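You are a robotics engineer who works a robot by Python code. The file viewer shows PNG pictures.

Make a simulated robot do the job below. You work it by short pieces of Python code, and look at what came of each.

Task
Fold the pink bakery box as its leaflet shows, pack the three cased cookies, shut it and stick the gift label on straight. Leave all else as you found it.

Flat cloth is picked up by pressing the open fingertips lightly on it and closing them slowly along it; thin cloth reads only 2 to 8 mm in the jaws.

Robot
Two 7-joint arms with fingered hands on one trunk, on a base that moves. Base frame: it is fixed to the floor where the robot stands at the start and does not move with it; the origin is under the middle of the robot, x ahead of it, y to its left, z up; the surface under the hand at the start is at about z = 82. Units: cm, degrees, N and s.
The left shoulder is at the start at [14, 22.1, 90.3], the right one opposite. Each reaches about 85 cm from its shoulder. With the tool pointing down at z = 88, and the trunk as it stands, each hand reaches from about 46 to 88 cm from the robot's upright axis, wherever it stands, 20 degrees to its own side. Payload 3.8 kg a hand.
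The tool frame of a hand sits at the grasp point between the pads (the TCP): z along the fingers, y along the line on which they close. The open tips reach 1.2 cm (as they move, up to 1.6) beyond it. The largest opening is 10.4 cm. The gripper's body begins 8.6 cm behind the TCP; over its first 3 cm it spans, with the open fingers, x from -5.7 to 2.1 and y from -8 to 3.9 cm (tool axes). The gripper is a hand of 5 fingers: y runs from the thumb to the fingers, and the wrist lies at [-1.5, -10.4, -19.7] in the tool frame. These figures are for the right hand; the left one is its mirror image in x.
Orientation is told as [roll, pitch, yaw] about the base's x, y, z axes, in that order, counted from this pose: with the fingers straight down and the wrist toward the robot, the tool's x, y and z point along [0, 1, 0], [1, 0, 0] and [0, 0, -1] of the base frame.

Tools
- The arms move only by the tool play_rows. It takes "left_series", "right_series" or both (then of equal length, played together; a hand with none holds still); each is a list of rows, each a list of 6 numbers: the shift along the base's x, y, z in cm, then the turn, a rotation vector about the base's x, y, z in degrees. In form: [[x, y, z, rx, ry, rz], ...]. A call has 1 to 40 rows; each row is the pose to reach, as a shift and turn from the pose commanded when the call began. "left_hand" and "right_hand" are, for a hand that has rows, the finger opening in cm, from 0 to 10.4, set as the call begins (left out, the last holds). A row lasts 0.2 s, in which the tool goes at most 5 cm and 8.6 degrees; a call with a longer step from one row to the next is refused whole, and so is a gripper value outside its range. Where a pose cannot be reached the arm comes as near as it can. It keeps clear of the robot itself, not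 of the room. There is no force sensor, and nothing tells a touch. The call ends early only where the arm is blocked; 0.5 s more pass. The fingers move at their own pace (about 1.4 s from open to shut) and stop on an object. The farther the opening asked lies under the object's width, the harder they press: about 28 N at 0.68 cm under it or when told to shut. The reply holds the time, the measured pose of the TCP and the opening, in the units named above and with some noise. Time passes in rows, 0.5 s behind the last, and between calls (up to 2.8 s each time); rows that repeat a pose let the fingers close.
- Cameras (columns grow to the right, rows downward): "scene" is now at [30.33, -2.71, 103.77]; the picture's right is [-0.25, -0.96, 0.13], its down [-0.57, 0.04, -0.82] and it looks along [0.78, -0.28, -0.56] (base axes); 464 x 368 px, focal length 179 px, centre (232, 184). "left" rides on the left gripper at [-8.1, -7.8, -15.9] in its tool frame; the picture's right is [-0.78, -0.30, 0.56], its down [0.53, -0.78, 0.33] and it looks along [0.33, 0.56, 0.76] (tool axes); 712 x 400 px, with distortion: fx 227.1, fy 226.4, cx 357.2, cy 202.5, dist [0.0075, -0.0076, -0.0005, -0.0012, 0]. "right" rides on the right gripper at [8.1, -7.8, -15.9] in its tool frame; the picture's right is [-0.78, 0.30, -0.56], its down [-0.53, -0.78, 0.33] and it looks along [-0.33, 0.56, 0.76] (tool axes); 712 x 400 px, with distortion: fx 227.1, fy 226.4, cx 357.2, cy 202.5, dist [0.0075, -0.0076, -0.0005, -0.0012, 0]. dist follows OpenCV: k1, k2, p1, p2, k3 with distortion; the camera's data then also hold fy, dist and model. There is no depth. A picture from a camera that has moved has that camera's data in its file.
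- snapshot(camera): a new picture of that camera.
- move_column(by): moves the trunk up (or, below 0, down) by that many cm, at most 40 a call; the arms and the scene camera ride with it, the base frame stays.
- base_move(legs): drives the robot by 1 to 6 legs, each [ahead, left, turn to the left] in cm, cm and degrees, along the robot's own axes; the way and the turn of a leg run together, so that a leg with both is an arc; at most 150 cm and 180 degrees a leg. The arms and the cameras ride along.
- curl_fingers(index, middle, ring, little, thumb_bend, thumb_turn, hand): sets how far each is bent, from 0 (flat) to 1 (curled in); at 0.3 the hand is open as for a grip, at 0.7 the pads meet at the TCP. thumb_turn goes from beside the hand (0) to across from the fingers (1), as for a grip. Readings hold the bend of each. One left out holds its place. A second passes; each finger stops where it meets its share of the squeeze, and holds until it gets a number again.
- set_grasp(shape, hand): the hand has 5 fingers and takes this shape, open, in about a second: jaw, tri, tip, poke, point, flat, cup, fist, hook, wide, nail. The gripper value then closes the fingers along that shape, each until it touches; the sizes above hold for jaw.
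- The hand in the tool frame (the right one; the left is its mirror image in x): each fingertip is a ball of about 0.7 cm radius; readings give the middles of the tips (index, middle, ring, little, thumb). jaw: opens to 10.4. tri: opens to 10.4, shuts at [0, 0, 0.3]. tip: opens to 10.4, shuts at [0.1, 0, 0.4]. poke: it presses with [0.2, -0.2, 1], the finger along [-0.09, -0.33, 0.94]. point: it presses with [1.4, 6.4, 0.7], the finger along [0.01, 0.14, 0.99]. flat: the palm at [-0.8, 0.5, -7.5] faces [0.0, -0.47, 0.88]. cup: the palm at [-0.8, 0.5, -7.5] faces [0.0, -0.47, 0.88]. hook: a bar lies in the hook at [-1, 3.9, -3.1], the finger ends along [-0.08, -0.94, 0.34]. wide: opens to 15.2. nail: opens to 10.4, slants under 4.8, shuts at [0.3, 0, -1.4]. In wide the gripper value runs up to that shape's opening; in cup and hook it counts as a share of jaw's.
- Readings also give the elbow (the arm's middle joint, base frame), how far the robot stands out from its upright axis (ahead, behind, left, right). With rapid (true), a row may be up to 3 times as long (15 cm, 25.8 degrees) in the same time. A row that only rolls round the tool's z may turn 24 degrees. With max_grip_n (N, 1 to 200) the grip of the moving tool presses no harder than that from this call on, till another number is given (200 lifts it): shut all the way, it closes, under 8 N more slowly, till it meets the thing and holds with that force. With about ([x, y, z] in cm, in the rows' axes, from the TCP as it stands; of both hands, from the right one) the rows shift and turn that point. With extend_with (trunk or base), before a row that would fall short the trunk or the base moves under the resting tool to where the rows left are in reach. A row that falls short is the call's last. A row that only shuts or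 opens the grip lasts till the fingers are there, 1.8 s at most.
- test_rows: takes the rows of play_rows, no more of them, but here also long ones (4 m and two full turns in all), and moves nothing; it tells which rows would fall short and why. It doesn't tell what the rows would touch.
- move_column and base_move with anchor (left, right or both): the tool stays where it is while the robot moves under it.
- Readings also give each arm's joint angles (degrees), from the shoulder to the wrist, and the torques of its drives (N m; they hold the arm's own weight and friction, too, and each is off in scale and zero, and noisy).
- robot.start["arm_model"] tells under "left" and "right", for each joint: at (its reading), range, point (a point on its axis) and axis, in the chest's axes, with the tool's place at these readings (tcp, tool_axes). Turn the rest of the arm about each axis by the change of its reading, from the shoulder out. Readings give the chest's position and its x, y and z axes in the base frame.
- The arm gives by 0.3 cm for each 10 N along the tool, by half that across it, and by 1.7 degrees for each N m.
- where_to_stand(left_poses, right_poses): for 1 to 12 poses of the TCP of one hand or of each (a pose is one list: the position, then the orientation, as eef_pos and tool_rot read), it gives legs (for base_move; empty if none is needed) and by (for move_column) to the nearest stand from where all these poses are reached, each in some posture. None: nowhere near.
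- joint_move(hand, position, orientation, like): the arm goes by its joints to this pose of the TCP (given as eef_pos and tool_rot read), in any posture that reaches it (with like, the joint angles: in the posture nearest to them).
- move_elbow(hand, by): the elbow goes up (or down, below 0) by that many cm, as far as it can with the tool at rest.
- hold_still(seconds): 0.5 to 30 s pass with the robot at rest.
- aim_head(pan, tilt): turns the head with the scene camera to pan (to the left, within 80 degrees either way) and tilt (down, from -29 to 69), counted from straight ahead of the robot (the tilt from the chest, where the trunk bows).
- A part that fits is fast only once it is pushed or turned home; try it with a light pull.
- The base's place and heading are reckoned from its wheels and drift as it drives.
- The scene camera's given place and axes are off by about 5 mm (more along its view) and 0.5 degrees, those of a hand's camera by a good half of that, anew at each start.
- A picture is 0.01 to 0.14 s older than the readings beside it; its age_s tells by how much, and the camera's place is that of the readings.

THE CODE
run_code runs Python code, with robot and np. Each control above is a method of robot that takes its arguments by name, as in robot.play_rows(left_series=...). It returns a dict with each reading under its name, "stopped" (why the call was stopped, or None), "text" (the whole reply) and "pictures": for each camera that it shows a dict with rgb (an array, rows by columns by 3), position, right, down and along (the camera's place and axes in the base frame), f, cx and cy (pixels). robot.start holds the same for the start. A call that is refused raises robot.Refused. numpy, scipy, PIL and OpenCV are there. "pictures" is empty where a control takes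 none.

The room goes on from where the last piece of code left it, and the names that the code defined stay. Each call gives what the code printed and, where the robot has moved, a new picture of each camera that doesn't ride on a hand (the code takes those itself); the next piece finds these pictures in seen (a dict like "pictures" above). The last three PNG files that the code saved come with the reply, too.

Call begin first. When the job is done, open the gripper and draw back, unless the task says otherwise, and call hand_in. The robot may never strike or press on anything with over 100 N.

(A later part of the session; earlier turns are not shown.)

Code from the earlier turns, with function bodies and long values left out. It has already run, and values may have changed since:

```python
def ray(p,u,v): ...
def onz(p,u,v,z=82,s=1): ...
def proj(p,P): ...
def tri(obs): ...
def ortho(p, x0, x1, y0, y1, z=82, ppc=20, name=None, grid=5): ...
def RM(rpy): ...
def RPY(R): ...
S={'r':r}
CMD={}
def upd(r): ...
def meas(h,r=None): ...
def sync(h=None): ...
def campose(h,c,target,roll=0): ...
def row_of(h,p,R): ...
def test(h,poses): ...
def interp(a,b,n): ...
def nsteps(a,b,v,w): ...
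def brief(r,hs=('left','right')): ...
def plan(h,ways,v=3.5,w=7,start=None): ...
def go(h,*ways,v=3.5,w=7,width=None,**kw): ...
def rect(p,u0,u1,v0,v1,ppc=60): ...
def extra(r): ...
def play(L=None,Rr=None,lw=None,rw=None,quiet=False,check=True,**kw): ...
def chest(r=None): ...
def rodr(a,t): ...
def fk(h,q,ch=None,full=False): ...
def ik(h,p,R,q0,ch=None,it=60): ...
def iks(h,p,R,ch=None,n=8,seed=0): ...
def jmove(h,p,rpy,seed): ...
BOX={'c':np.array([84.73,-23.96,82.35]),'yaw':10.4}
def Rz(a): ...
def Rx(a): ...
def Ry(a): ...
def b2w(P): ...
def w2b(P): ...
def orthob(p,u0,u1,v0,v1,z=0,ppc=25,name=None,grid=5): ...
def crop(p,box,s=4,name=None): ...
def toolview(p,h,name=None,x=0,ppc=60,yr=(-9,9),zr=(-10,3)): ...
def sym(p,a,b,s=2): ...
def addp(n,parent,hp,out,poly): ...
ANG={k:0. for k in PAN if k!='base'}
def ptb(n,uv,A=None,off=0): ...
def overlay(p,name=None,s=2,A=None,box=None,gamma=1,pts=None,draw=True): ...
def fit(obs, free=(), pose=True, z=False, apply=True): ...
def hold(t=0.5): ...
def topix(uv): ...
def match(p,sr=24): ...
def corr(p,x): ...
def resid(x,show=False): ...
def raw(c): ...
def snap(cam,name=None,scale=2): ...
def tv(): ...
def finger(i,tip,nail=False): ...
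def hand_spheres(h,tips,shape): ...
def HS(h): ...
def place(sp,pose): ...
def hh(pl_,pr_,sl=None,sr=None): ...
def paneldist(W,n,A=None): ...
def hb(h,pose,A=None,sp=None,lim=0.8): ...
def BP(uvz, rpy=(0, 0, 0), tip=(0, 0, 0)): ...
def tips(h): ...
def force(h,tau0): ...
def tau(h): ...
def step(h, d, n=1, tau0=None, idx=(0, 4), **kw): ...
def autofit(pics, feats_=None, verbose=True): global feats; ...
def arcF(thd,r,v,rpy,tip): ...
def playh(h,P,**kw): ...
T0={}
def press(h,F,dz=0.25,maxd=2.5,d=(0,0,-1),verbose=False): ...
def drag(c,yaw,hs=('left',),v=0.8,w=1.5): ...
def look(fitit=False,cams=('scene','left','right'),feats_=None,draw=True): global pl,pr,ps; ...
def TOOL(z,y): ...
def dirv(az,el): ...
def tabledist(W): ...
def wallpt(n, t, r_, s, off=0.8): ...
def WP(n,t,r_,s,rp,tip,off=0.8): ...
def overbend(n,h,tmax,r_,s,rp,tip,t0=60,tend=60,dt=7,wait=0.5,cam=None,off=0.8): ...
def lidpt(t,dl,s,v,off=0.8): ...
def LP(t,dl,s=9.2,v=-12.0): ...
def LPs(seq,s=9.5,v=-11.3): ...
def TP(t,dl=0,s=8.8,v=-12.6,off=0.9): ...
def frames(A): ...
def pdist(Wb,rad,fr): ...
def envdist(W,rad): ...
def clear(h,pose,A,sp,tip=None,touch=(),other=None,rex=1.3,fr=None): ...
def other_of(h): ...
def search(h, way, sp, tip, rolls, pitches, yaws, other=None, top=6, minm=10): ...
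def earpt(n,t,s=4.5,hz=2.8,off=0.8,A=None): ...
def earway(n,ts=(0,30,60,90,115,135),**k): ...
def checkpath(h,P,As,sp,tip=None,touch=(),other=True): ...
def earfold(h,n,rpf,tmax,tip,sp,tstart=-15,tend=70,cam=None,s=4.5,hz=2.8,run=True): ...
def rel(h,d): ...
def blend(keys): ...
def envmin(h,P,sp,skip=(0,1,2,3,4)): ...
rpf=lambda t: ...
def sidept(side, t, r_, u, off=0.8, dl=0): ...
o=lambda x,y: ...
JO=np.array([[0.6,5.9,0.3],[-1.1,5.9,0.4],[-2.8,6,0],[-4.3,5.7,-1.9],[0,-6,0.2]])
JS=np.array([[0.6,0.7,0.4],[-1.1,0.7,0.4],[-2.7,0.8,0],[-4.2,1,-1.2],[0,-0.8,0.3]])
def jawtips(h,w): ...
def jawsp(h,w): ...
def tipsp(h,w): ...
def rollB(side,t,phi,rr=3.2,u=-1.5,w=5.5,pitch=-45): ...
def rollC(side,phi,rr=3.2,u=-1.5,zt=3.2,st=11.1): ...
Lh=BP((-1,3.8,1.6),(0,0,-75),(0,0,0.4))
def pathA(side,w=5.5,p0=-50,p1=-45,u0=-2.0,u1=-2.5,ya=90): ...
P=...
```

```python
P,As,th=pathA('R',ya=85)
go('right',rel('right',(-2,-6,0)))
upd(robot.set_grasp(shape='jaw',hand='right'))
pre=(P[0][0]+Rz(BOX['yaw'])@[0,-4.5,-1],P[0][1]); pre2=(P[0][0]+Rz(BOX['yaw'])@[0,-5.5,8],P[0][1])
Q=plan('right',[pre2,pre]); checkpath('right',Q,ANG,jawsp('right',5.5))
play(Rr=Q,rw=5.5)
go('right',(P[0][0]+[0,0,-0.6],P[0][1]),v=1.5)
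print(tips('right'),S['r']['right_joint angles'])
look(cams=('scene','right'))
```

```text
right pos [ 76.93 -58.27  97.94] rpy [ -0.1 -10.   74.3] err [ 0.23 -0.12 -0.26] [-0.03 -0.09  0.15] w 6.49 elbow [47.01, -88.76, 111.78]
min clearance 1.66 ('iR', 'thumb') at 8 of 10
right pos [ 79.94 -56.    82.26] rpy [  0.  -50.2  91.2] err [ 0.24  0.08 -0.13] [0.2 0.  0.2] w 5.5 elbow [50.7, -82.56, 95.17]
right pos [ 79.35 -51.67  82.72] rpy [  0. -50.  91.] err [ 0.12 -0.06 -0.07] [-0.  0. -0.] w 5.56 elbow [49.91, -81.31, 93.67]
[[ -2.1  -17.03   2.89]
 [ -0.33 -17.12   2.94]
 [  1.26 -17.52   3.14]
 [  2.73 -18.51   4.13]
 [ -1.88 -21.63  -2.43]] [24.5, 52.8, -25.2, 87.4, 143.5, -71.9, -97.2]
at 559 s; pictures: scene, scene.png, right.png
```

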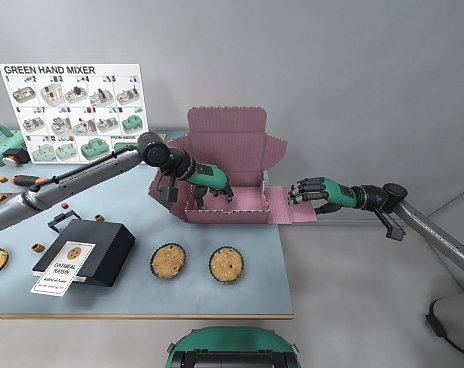

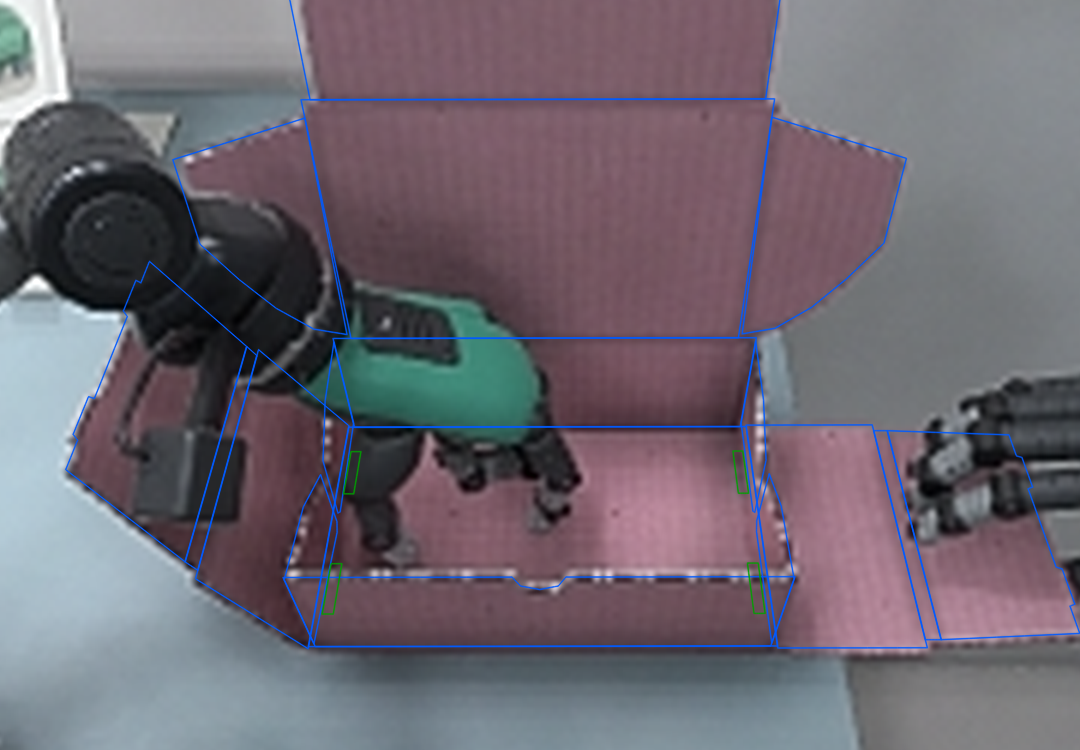

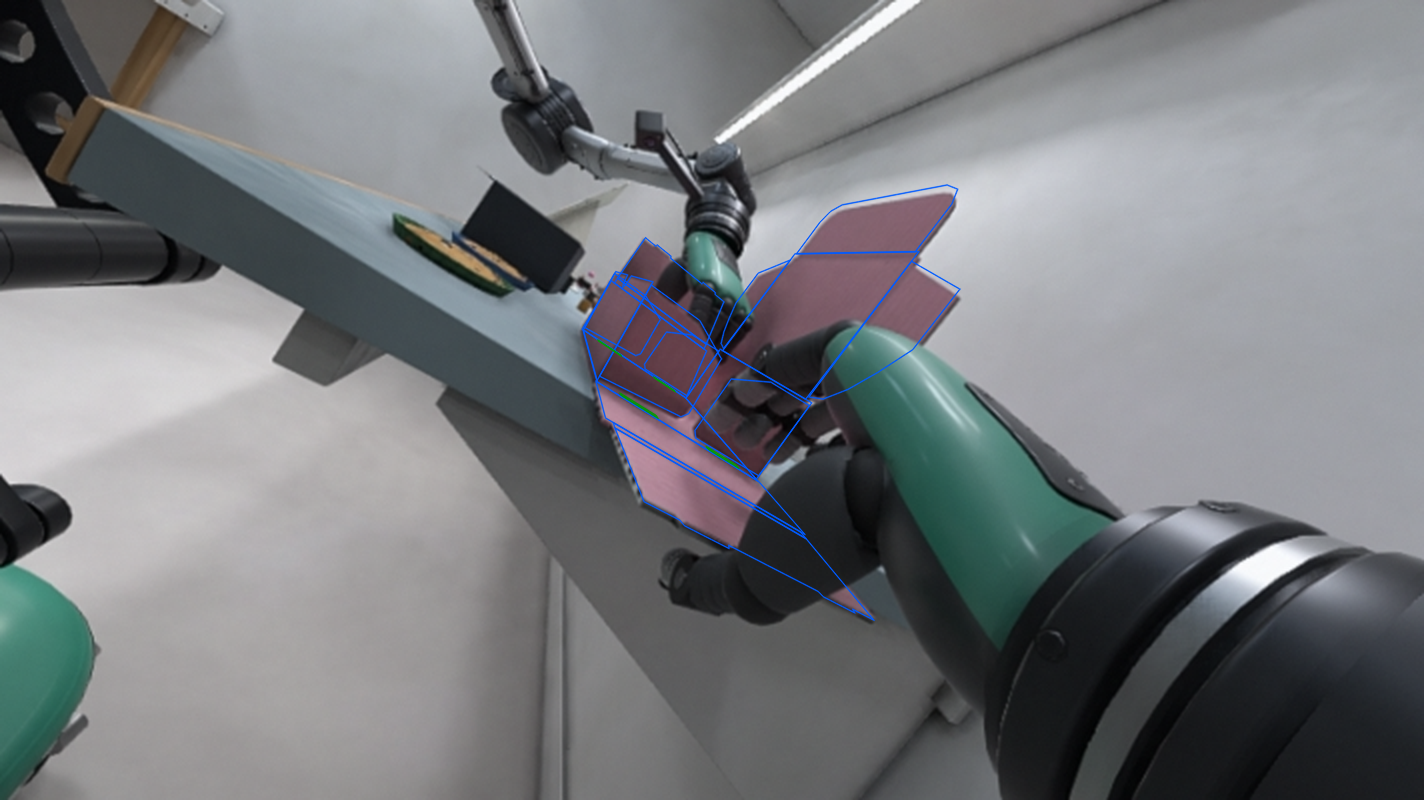

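```python
T0['right']=tau('right')
go('right',*P[:18],v=1.5,w=4)
ANG.update({k:As[17][k] for k in ('sR','tR','iR')}); print(ANG['sR'],force('right',T0['right']))
look()
```

```text
right pos [ 77.98 -43.7   95.73] rpy [ -0.1 -45.3  91.3] err [ 0.07 -0.06  0.  ] [ 0.3  -0.06  0.23] w 5.46 elbow [52.78, -82.41, 97.08]
65.47826086956522 [-2.58 -3.64  0.04]
at 563 s; pictures: scene, scene.png, left.png, right.png
```

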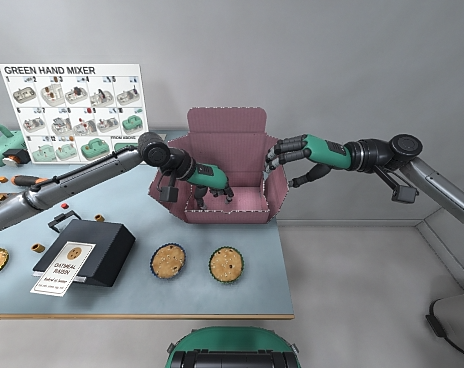

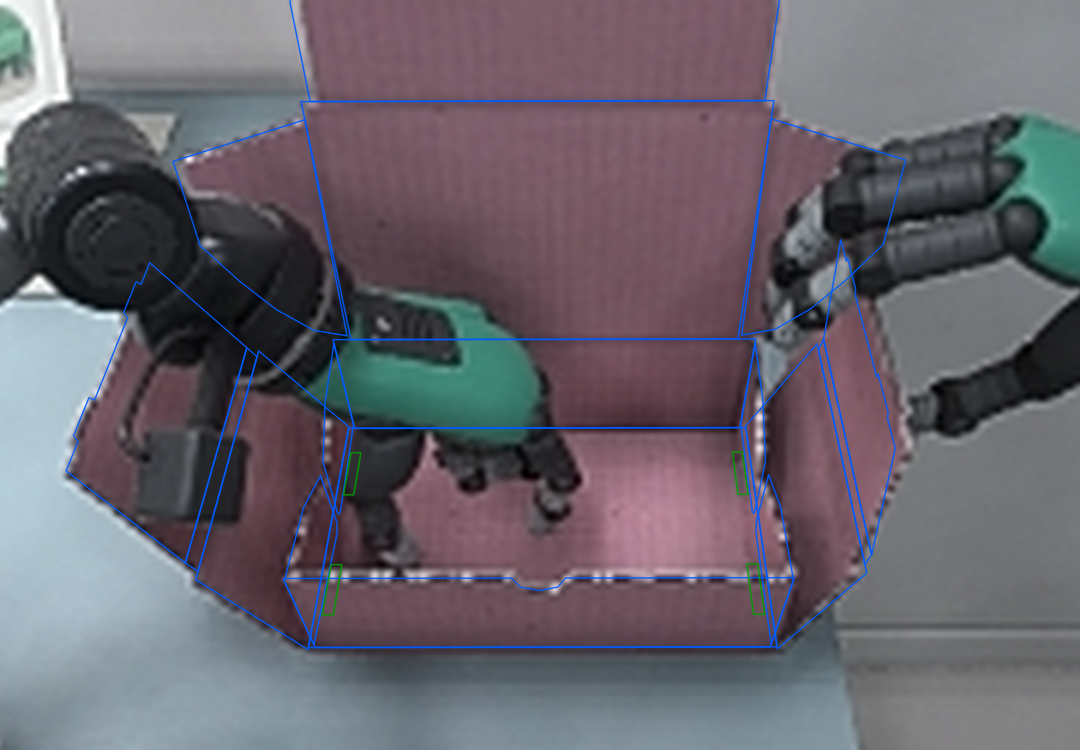

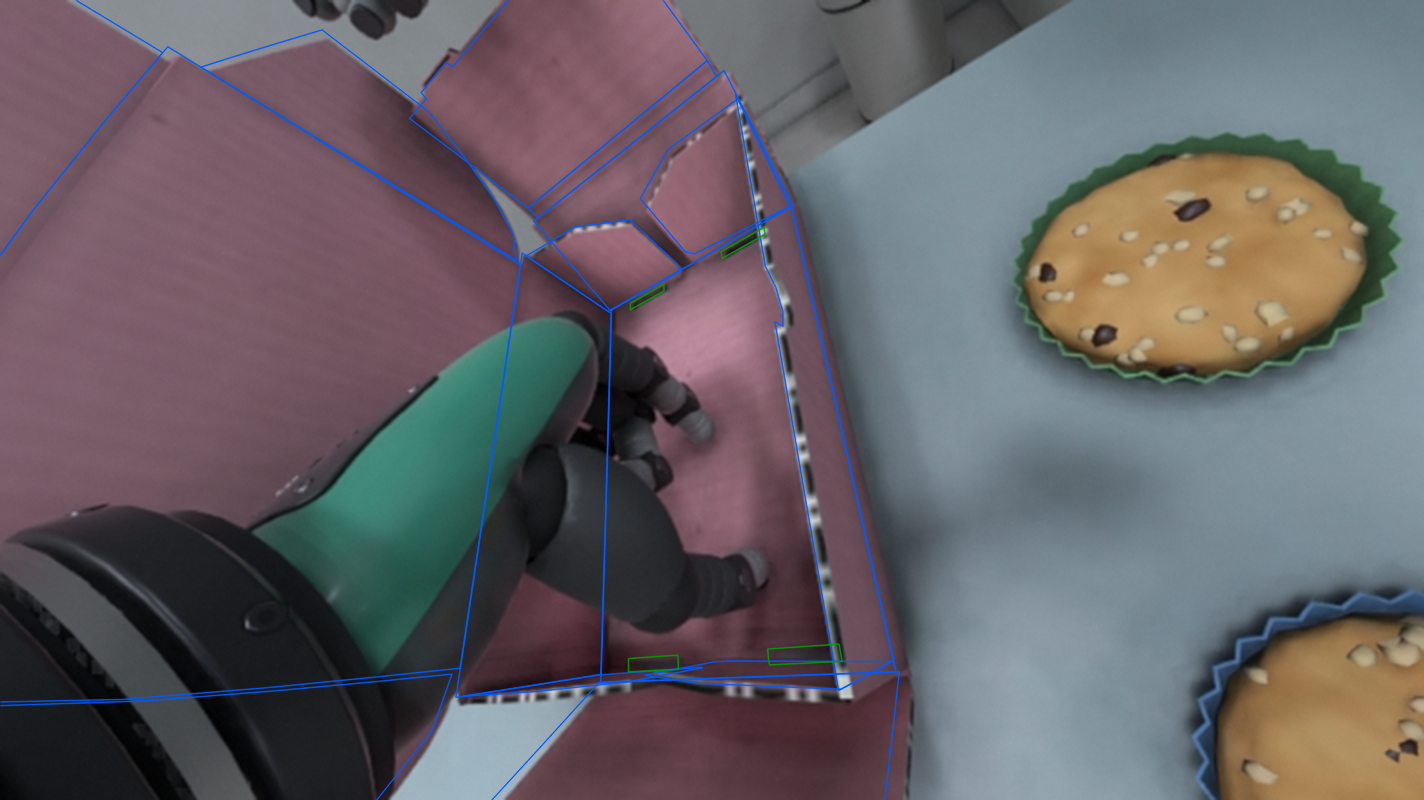

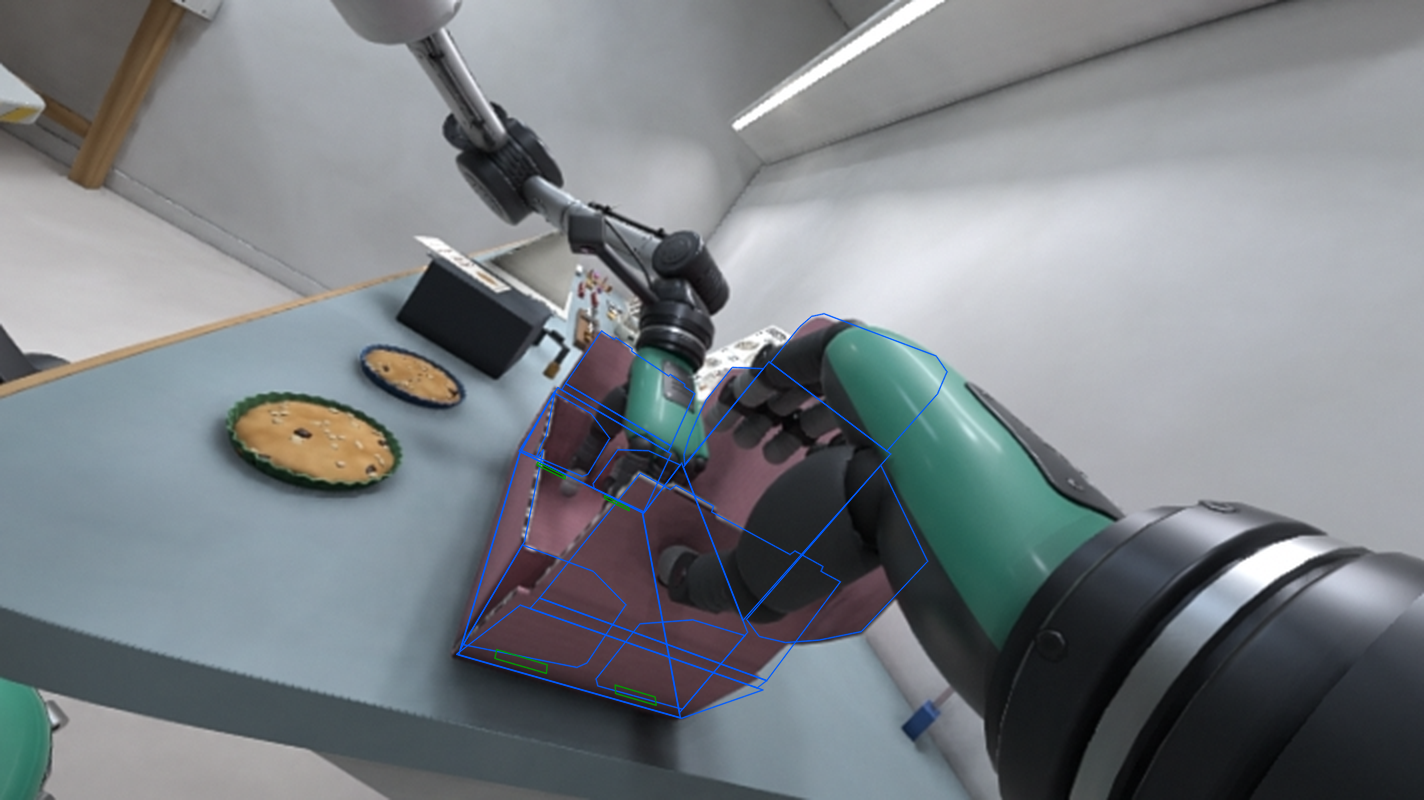

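```python
checkpath('right',P[18:],As[18:],HS('right'),th,('iR',))
go('right',*P[18:],v=1.2,w=4)
print(force('right',T0['right']))
pl_=raw('left'); overlay(pl_,'left90',A=dict(ANG,sR=90,tR=14,iR=14))
B=[BP(sidept('R',t,11.4,-2.5,0.8,max(0,28-(90-t)*0.8))[0],(0,-45,85),th) for t in np.linspace(85,55,7)]
go('right',*B,v=1.3)
ANG.update(sR=58,tR=2,iR=2)
p0,w,A=rollB('R',50,0)
Q=plan('right',[rel('right',(0,-1.5,0.3)),rel('right',(0,-4,2.5)),rel('right',(0,-8,2.5)),(p0[0]+Rz(BOX['yaw'])@[0,-2.5,0],p0[1])],v=2)
checkpath('right',Q,ANG,HS('right'),th,('iR',)); print([w2b(q[0]).round(1) for q in Q[-4:]])
play(Rr=Q); print(tips('right'))
look(cams=('scene','right'))
```

```text
min clearance 2.26 ('iR', 'thumb') at 0 of 6
right pos [ 77.57 -39.02  96.09] rpy [ -0.3 -44.7  91.5] err [ 0.16 -0.17 -0.11] [-0.3  -0.22  0.29] w 5.63 elbow [54.65, -80.78, 96.31]
[-3.57 -8.21  0.69]
right pos [ 78.39 -47.43  93.6 ] rpy [ -0.5 -44.9  91.6] err [ 0.08 -0.02 -0.11] [-0.09 -0.36  0.25] w 5.57 elbow [50.92, -83.82, 97.42]
min clearance 2.42 ('iR', 'middle') at 7 of 10
[array([ -2. , -23.1,  10.5]), array([ -1.8, -23. ,   8.8]), array([ -1.7, -23. ,   7. ]), array([ -1.5, -22.9,   5.3])]
right pos [ 79.88 -54.87  87.4 ] rpy [ -0.5 -45.1  96.3] err [-0.02  0.05 -0.1 ] [ 0.14 -0.34 -0.05] w 5.57 elbow [51.27, -81.83, 94.48]
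[[ -2.14 -20.12   7.34]
 [ -0.37 -20.05   7.4 ]
 [  1.25 -20.29   7.63]
 [  2.79 -21.06   8.69]
 [ -1.53 -25.16   2.42]]
at 570 s; pictures: scene, left90.png, scene.png, right.png
```

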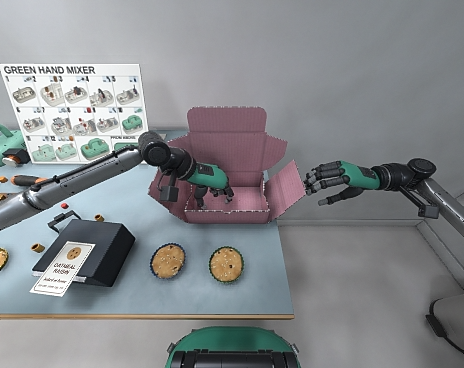

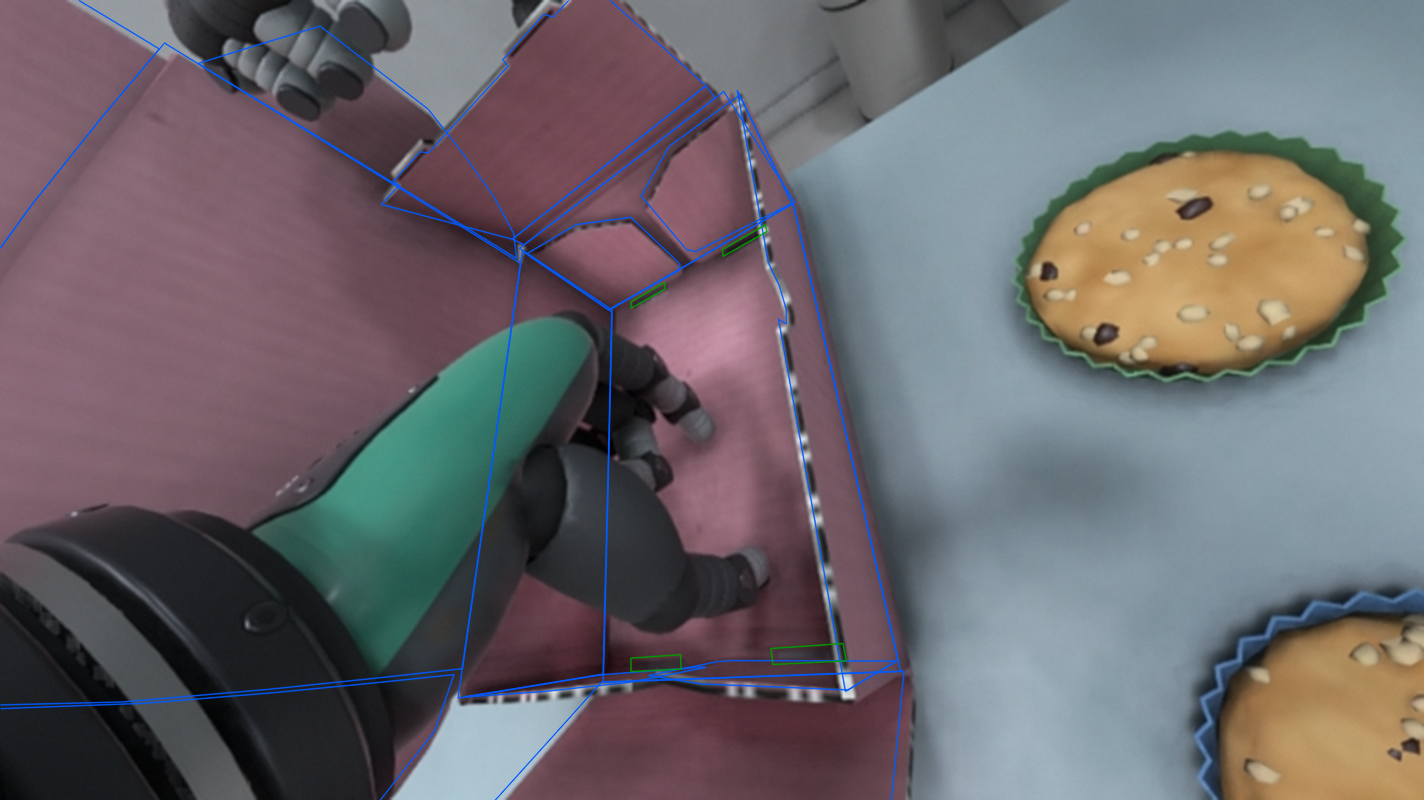

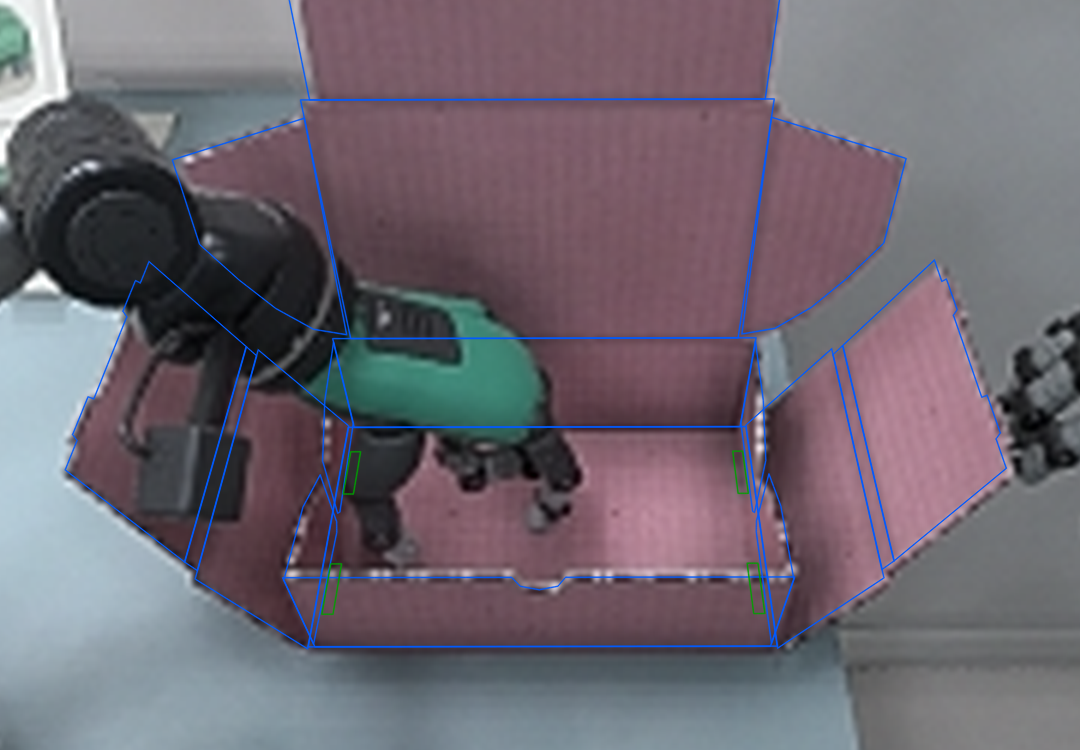

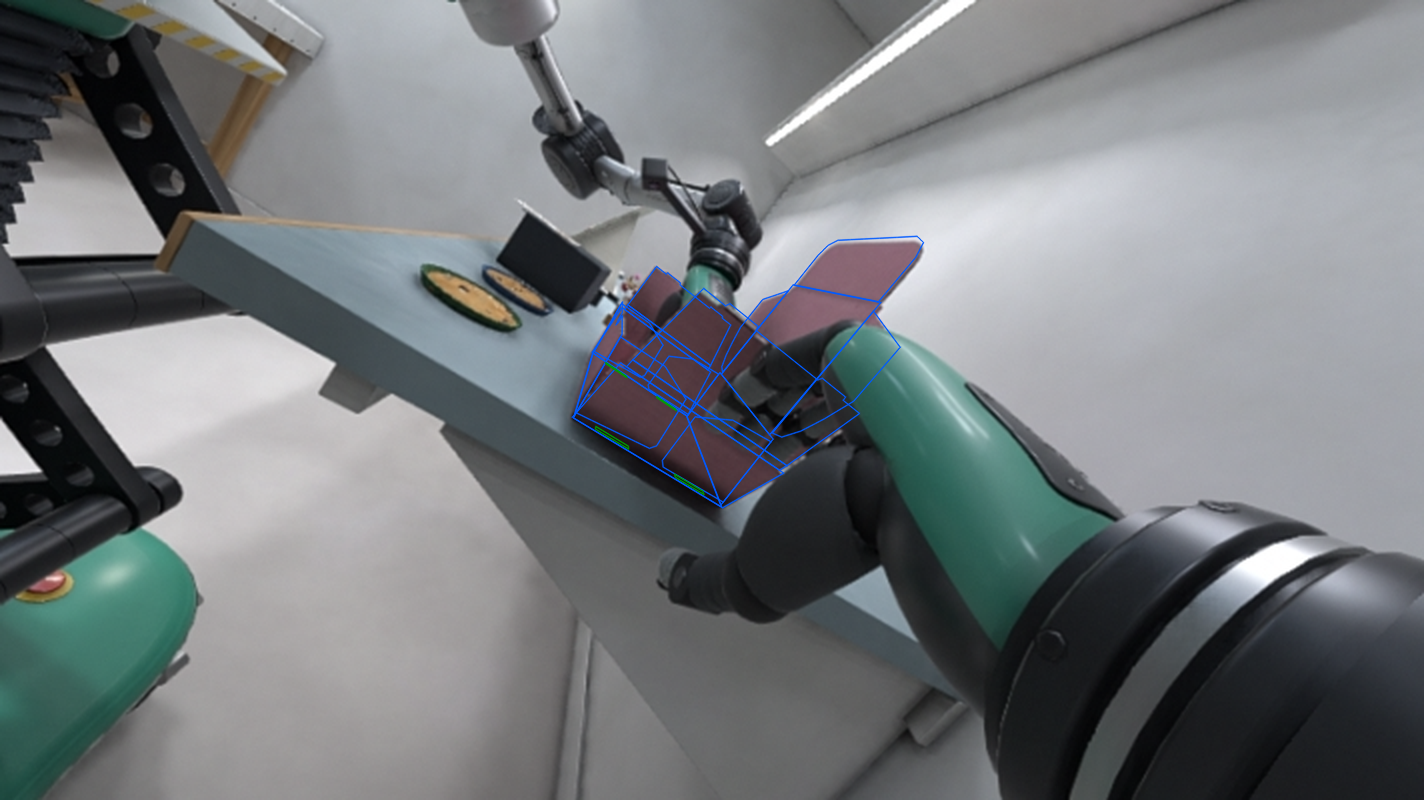

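```python
T0['right']=tau('right')
W=[rollB('R',t,phi) for t,phi in [(52,0),(62,4),(70,12),(80,22),(90,32),(90,45)]]
go('right',*[x[0] for x in W],v=1.0,w=4); print(tips('right'),force('right',T0['right']))
ANG.update({k:W[-1][2][k] for k in ('sR','tR','iR')})
overlay(raw('left'),'left45')
W=[rollB('R',t,phi) for t,phi in [(90,58),(90,70),(90,85)]]
go('right',*[x[0] for x in W],v=0.7,w=4); print(tips('right'),force('right',T0['right']),S['r']['right_bend'])
ANG.update({k:W[-1][2][k] for k in ('sR','tR','iR')})
look(cams=('left','right'))
```

```text
right pos [ 78.85 -43.26  89.9 ] rpy [ -0.2 -45.2  96.1] err [ 0.18 -0.07 -0.2 ] [ 0.21 -0.12 -0.04] w 5.53 elbow [53.37, -79.22, 92.82]
[[ -2.09  -8.53   9.8 ]
 [ -0.17  -8.4    9.9 ]
 [  1.45  -8.64  10.13]
 [  3.    -9.42  11.18]
 [ -1.35 -13.5    4.91]] [-0.19 -8.6   1.95]
right pos [ 78.61 -41.49  88.18] rpy [ -0.6 -45.3  96.4] err [ 0.12  0.05 -0.06] [ 0.34 -0.39 -0.03] w 5.6 elbow [53.55, -78.39, 92.17]
[[ -1.94  -6.66   8.22]
 [ -0.37  -6.59   8.22]
 [  1.38  -6.86   8.43]
 [  2.93  -7.64   9.49]
 [ -1.39 -11.71   3.19]] [-1.1  -7.55  3.44] [0.48, 0.48, 0.49, 0.49, 0.48, 1.0]
at 576 s; pictures: scene, left45.png, left.png, right.png
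```

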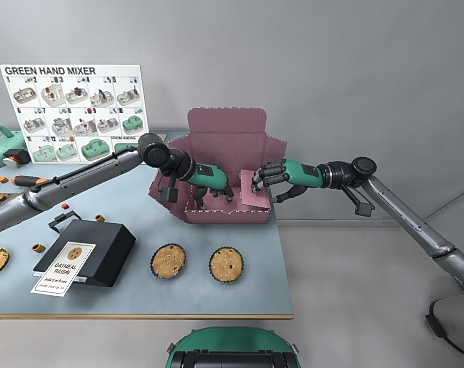

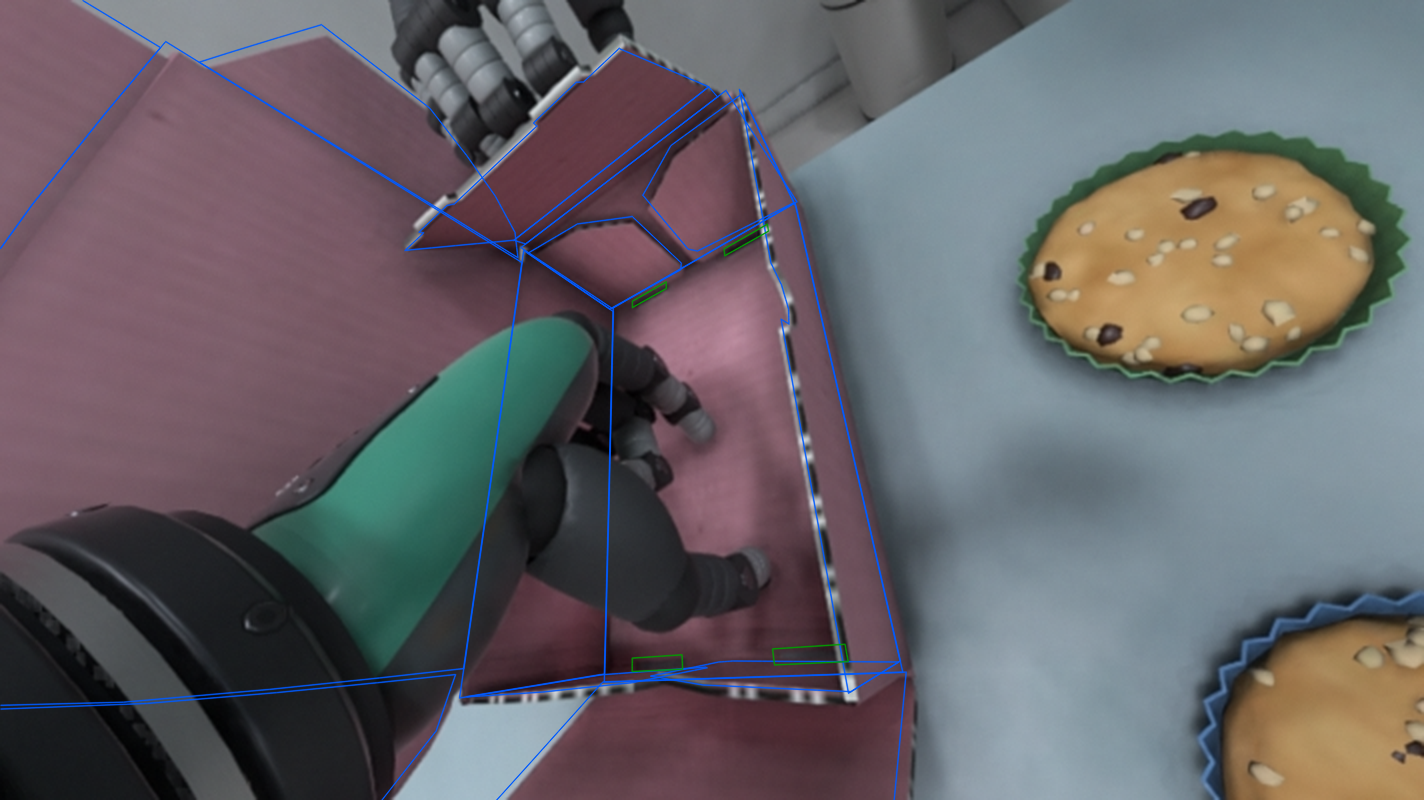

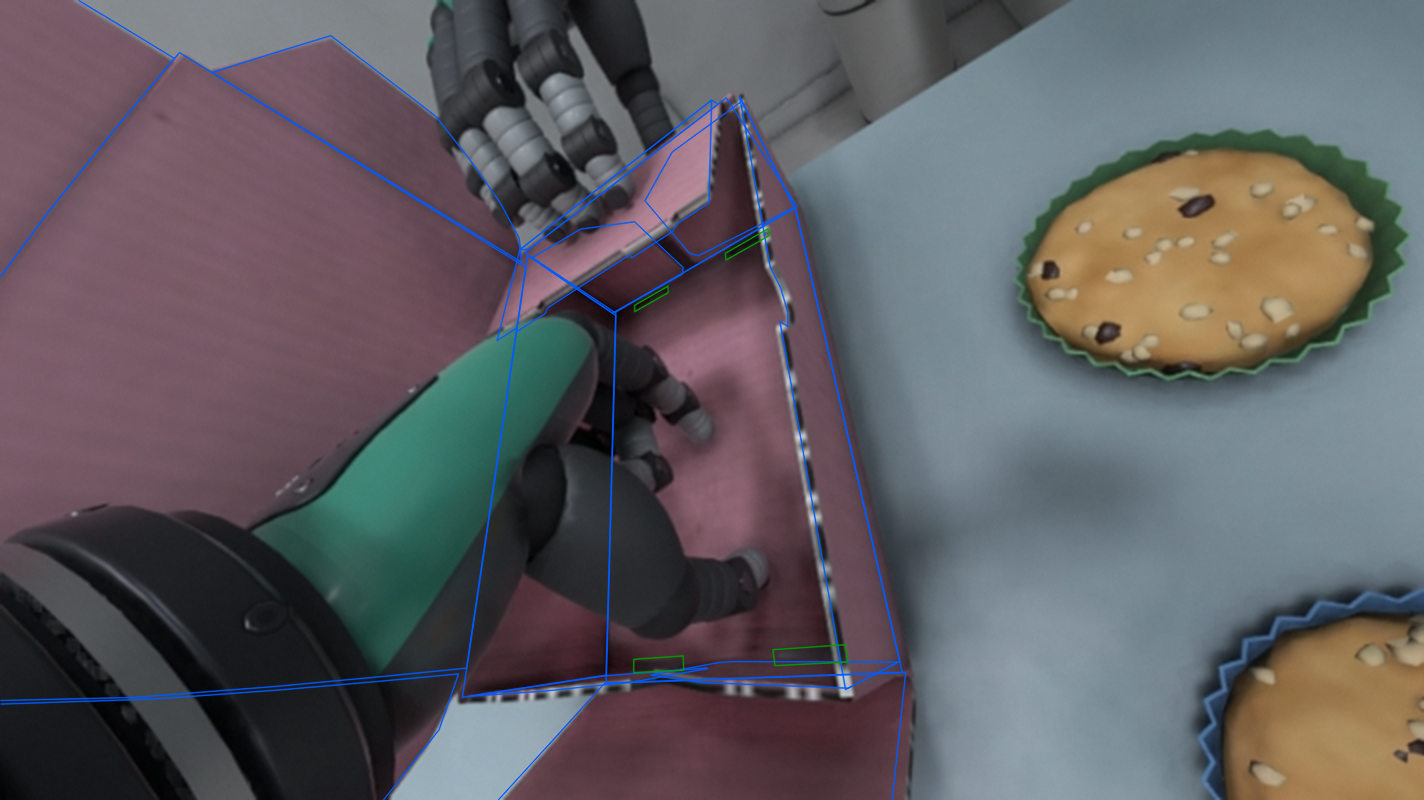

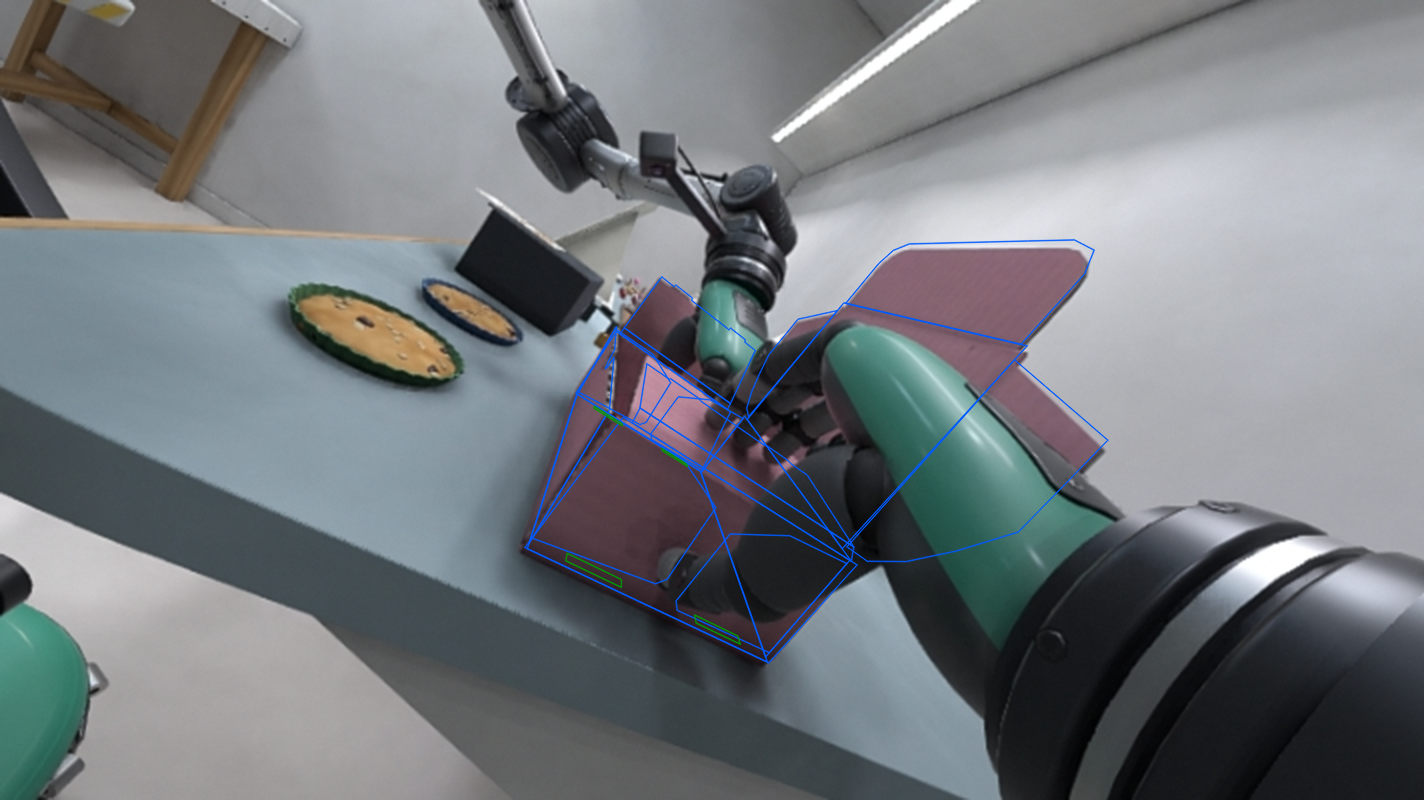

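```python
def doC(side,phis,**kw):
    h='left' if side=='L' else 'right'
    for phi in phis:
        p,w,A,pi=rollC(side,phi,**kw)
        go(h,p,v=0.6,w=3,width=round(w,2),quiet=True,max_grip_n=20)
        T=tips(h); print(phi,'w',round(w,2),S['r'][h+'_width'],'idx',T[0],'mid',T[1],'th',T[4],'F',np.round(force(h,T0[h])@Rz(BOX['yaw']),1))
        ANG.update({k+side:A[k+side] for k in 'sti'})
doC('R',[88,102,116,130,145])
look(cams=('left','right'))
```

```text
88 w 5.06 5.06 idx [-1.96 -6.6   7.96] mid [-0.3  -6.55  7.98] th [ -1.37 -11.08   3.18] F [-0.7 -6.9  3.2]
102 w 4.61 4.34 idx [-1.92 -6.6   6.98] mid [-0.17 -6.49  7.09] th [ -1.27 -10.98   3.41] F [-1.  -7.1  1.9]
116 w 4.07 4.01 idx [-1.97 -6.57  6.14] mid [-0.2  -6.59  6.31] th [ -1.3  -11.05   3.35] F [-1.4 -6.8  4.3]
130 w 3.47 3.46 idx [-2.05 -6.59  5.33] mid [-0.37 -6.52  5.34] th [ -1.38 -10.94   3.19] F [-2.9 -5.3  4.8]
145 w 2.75 3.33 idx [-1.99 -6.9   4.8 ] mid [-0.33 -6.83  4.89] th [ -1.32 -10.96   3.47] F [-3.1 -3.8  5.2]
at 581 s; pictures: scene, left.png, right.png
```

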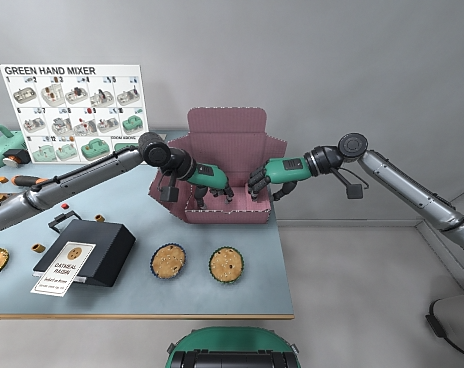

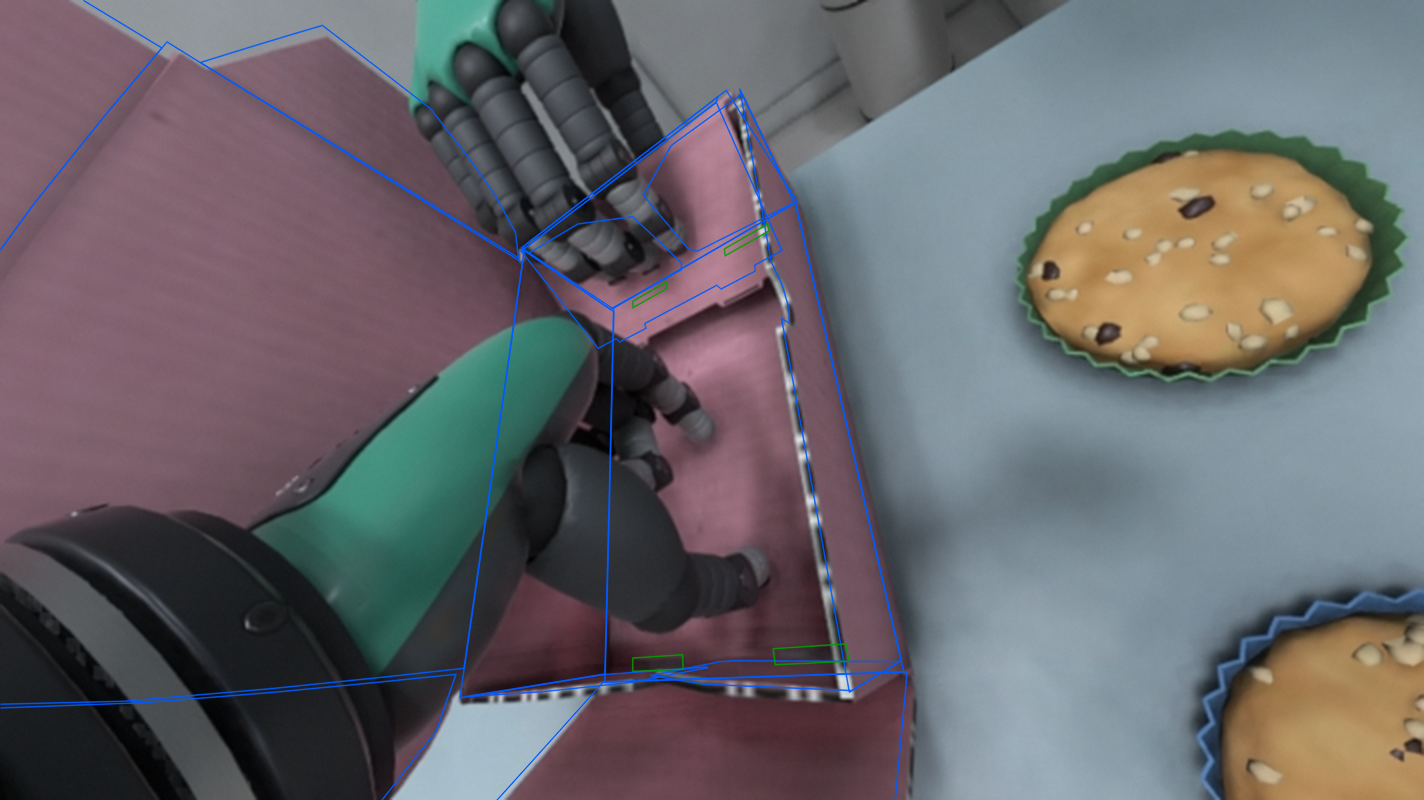

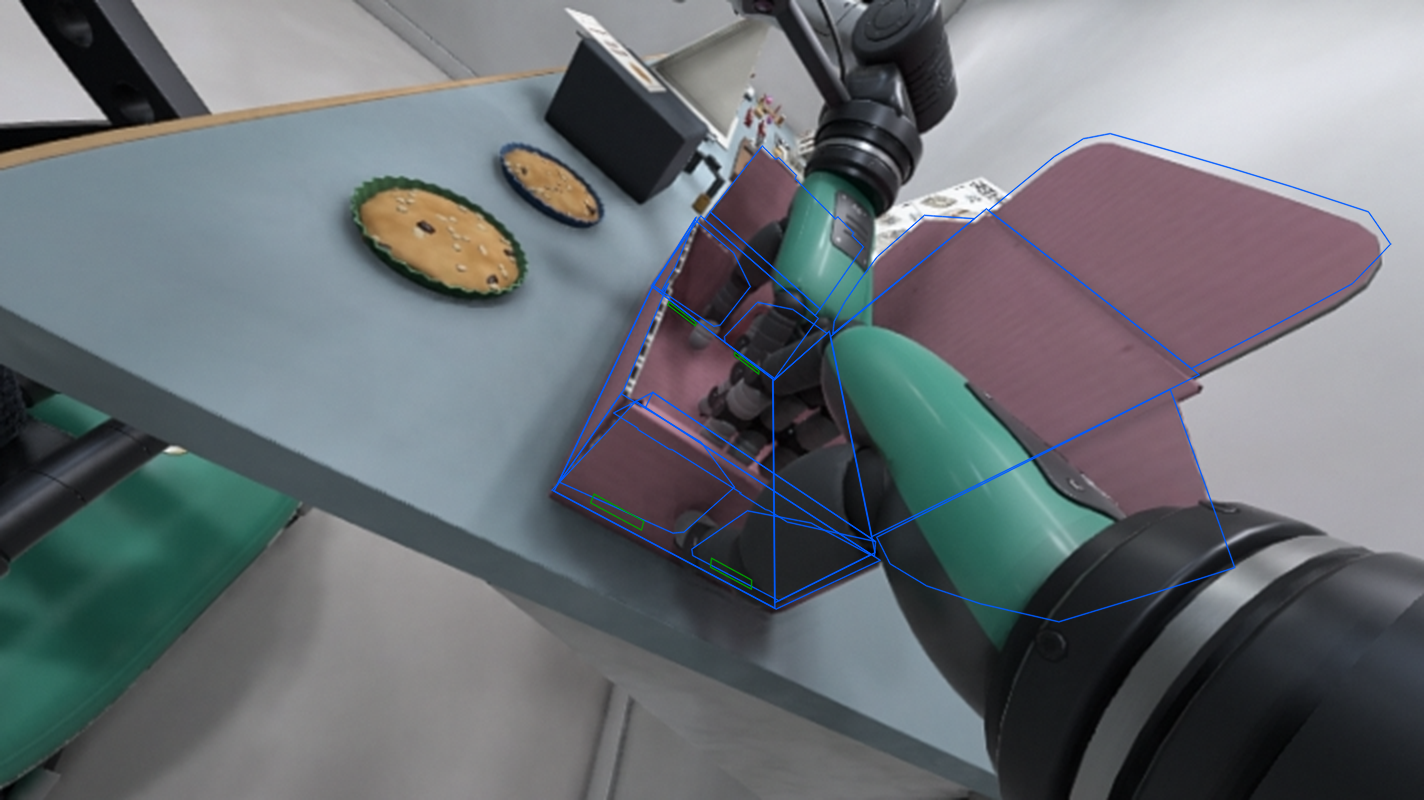

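```python
doC('R',[155,165])
overlay(raw('left'),'left165',s=4,box=(230,20,430,220),draw=False,gamma=0.8)
doC('R',[175])
print(S['r']['right_bend'])
overlay(raw('left'),'left175',s=4,box=(230,20,430,220),draw=False,gamma=0.8)
```

```text
155 w 2.23 2.93 idx [-1.91 -7.42  4.35] mid [-0.23 -7.34  4.31] th [ -1.27 -11.09   3.41] F [-2.8 -3.2  4.7]
165 w 1.69 2.01 idx [-2.01 -7.94  3.9 ] mid [-0.32 -7.99  3.86] th [ -1.41 -10.83   3.46] F [-3.7 -4.9  6.9]
175 w 1.14 1.81 idx [-1.98 -7.97  3.64] mid [-0.41 -7.84  3.74] th [ -1.36 -10.84   3.58] F [-4.   0.2 10.4]
[0.64, 0.64, 0.64, 0.66, 0.64, 1.0]
at 584 s; pictures: scene, left165.png, left175.png
```

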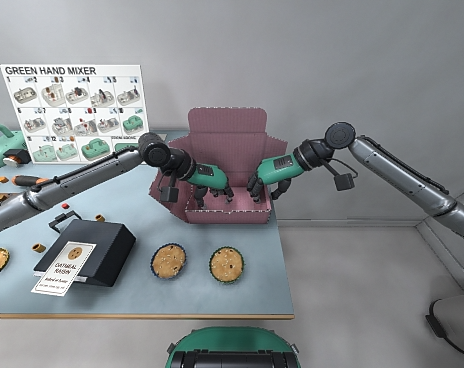

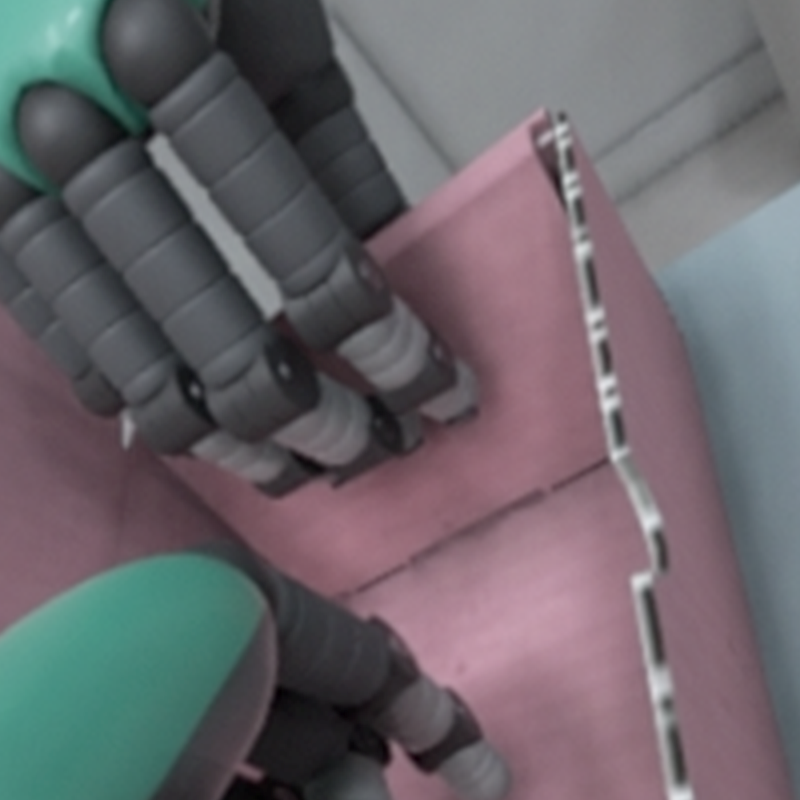

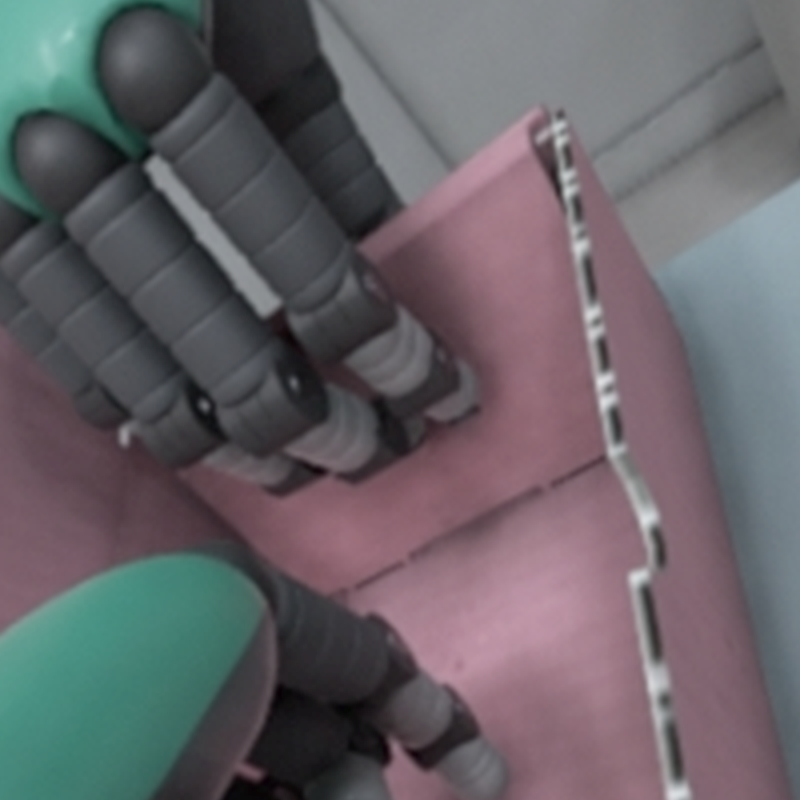

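```python
def rep(h,tag=''):
    T=tips(h); print(tag,'w',S['r'][h+'_width'],'idx',T[0],'mid',T[1],'ring',T[2],'th',T[4],'F',np.round(force(h,T0[h])@Rz(BOX['yaw']),1))
go('right',rel('right',(0,0,0.3)),quiet=True); rep('right','up')
play(Rr=[CMD['right']]*3,rw=0.3,max_grip_n=25,quiet=True); rep('right','sq')
overlay(raw('left'),'left180',s=4,box=(230,20,430,220),draw=False,gamma=0.8)
```

```text
up w 1.79 idx [-1.94 -7.96  3.64] mid [-0.15 -7.93  3.88] ring [ 1.41 -7.96  4.14] th [ -1.33 -10.83   3.58] F [-2.4  1.   5.1]
sq w 1.7 idx [-1.99 -8.08  3.86] mid [-0.17 -7.96  3.93] ring [ 1.35 -8.05  4.14] th [ -1.34 -10.87   3.63] F [-3.9 -0.3  4.5]
at 586 s; pictures: scene, left180.png
```

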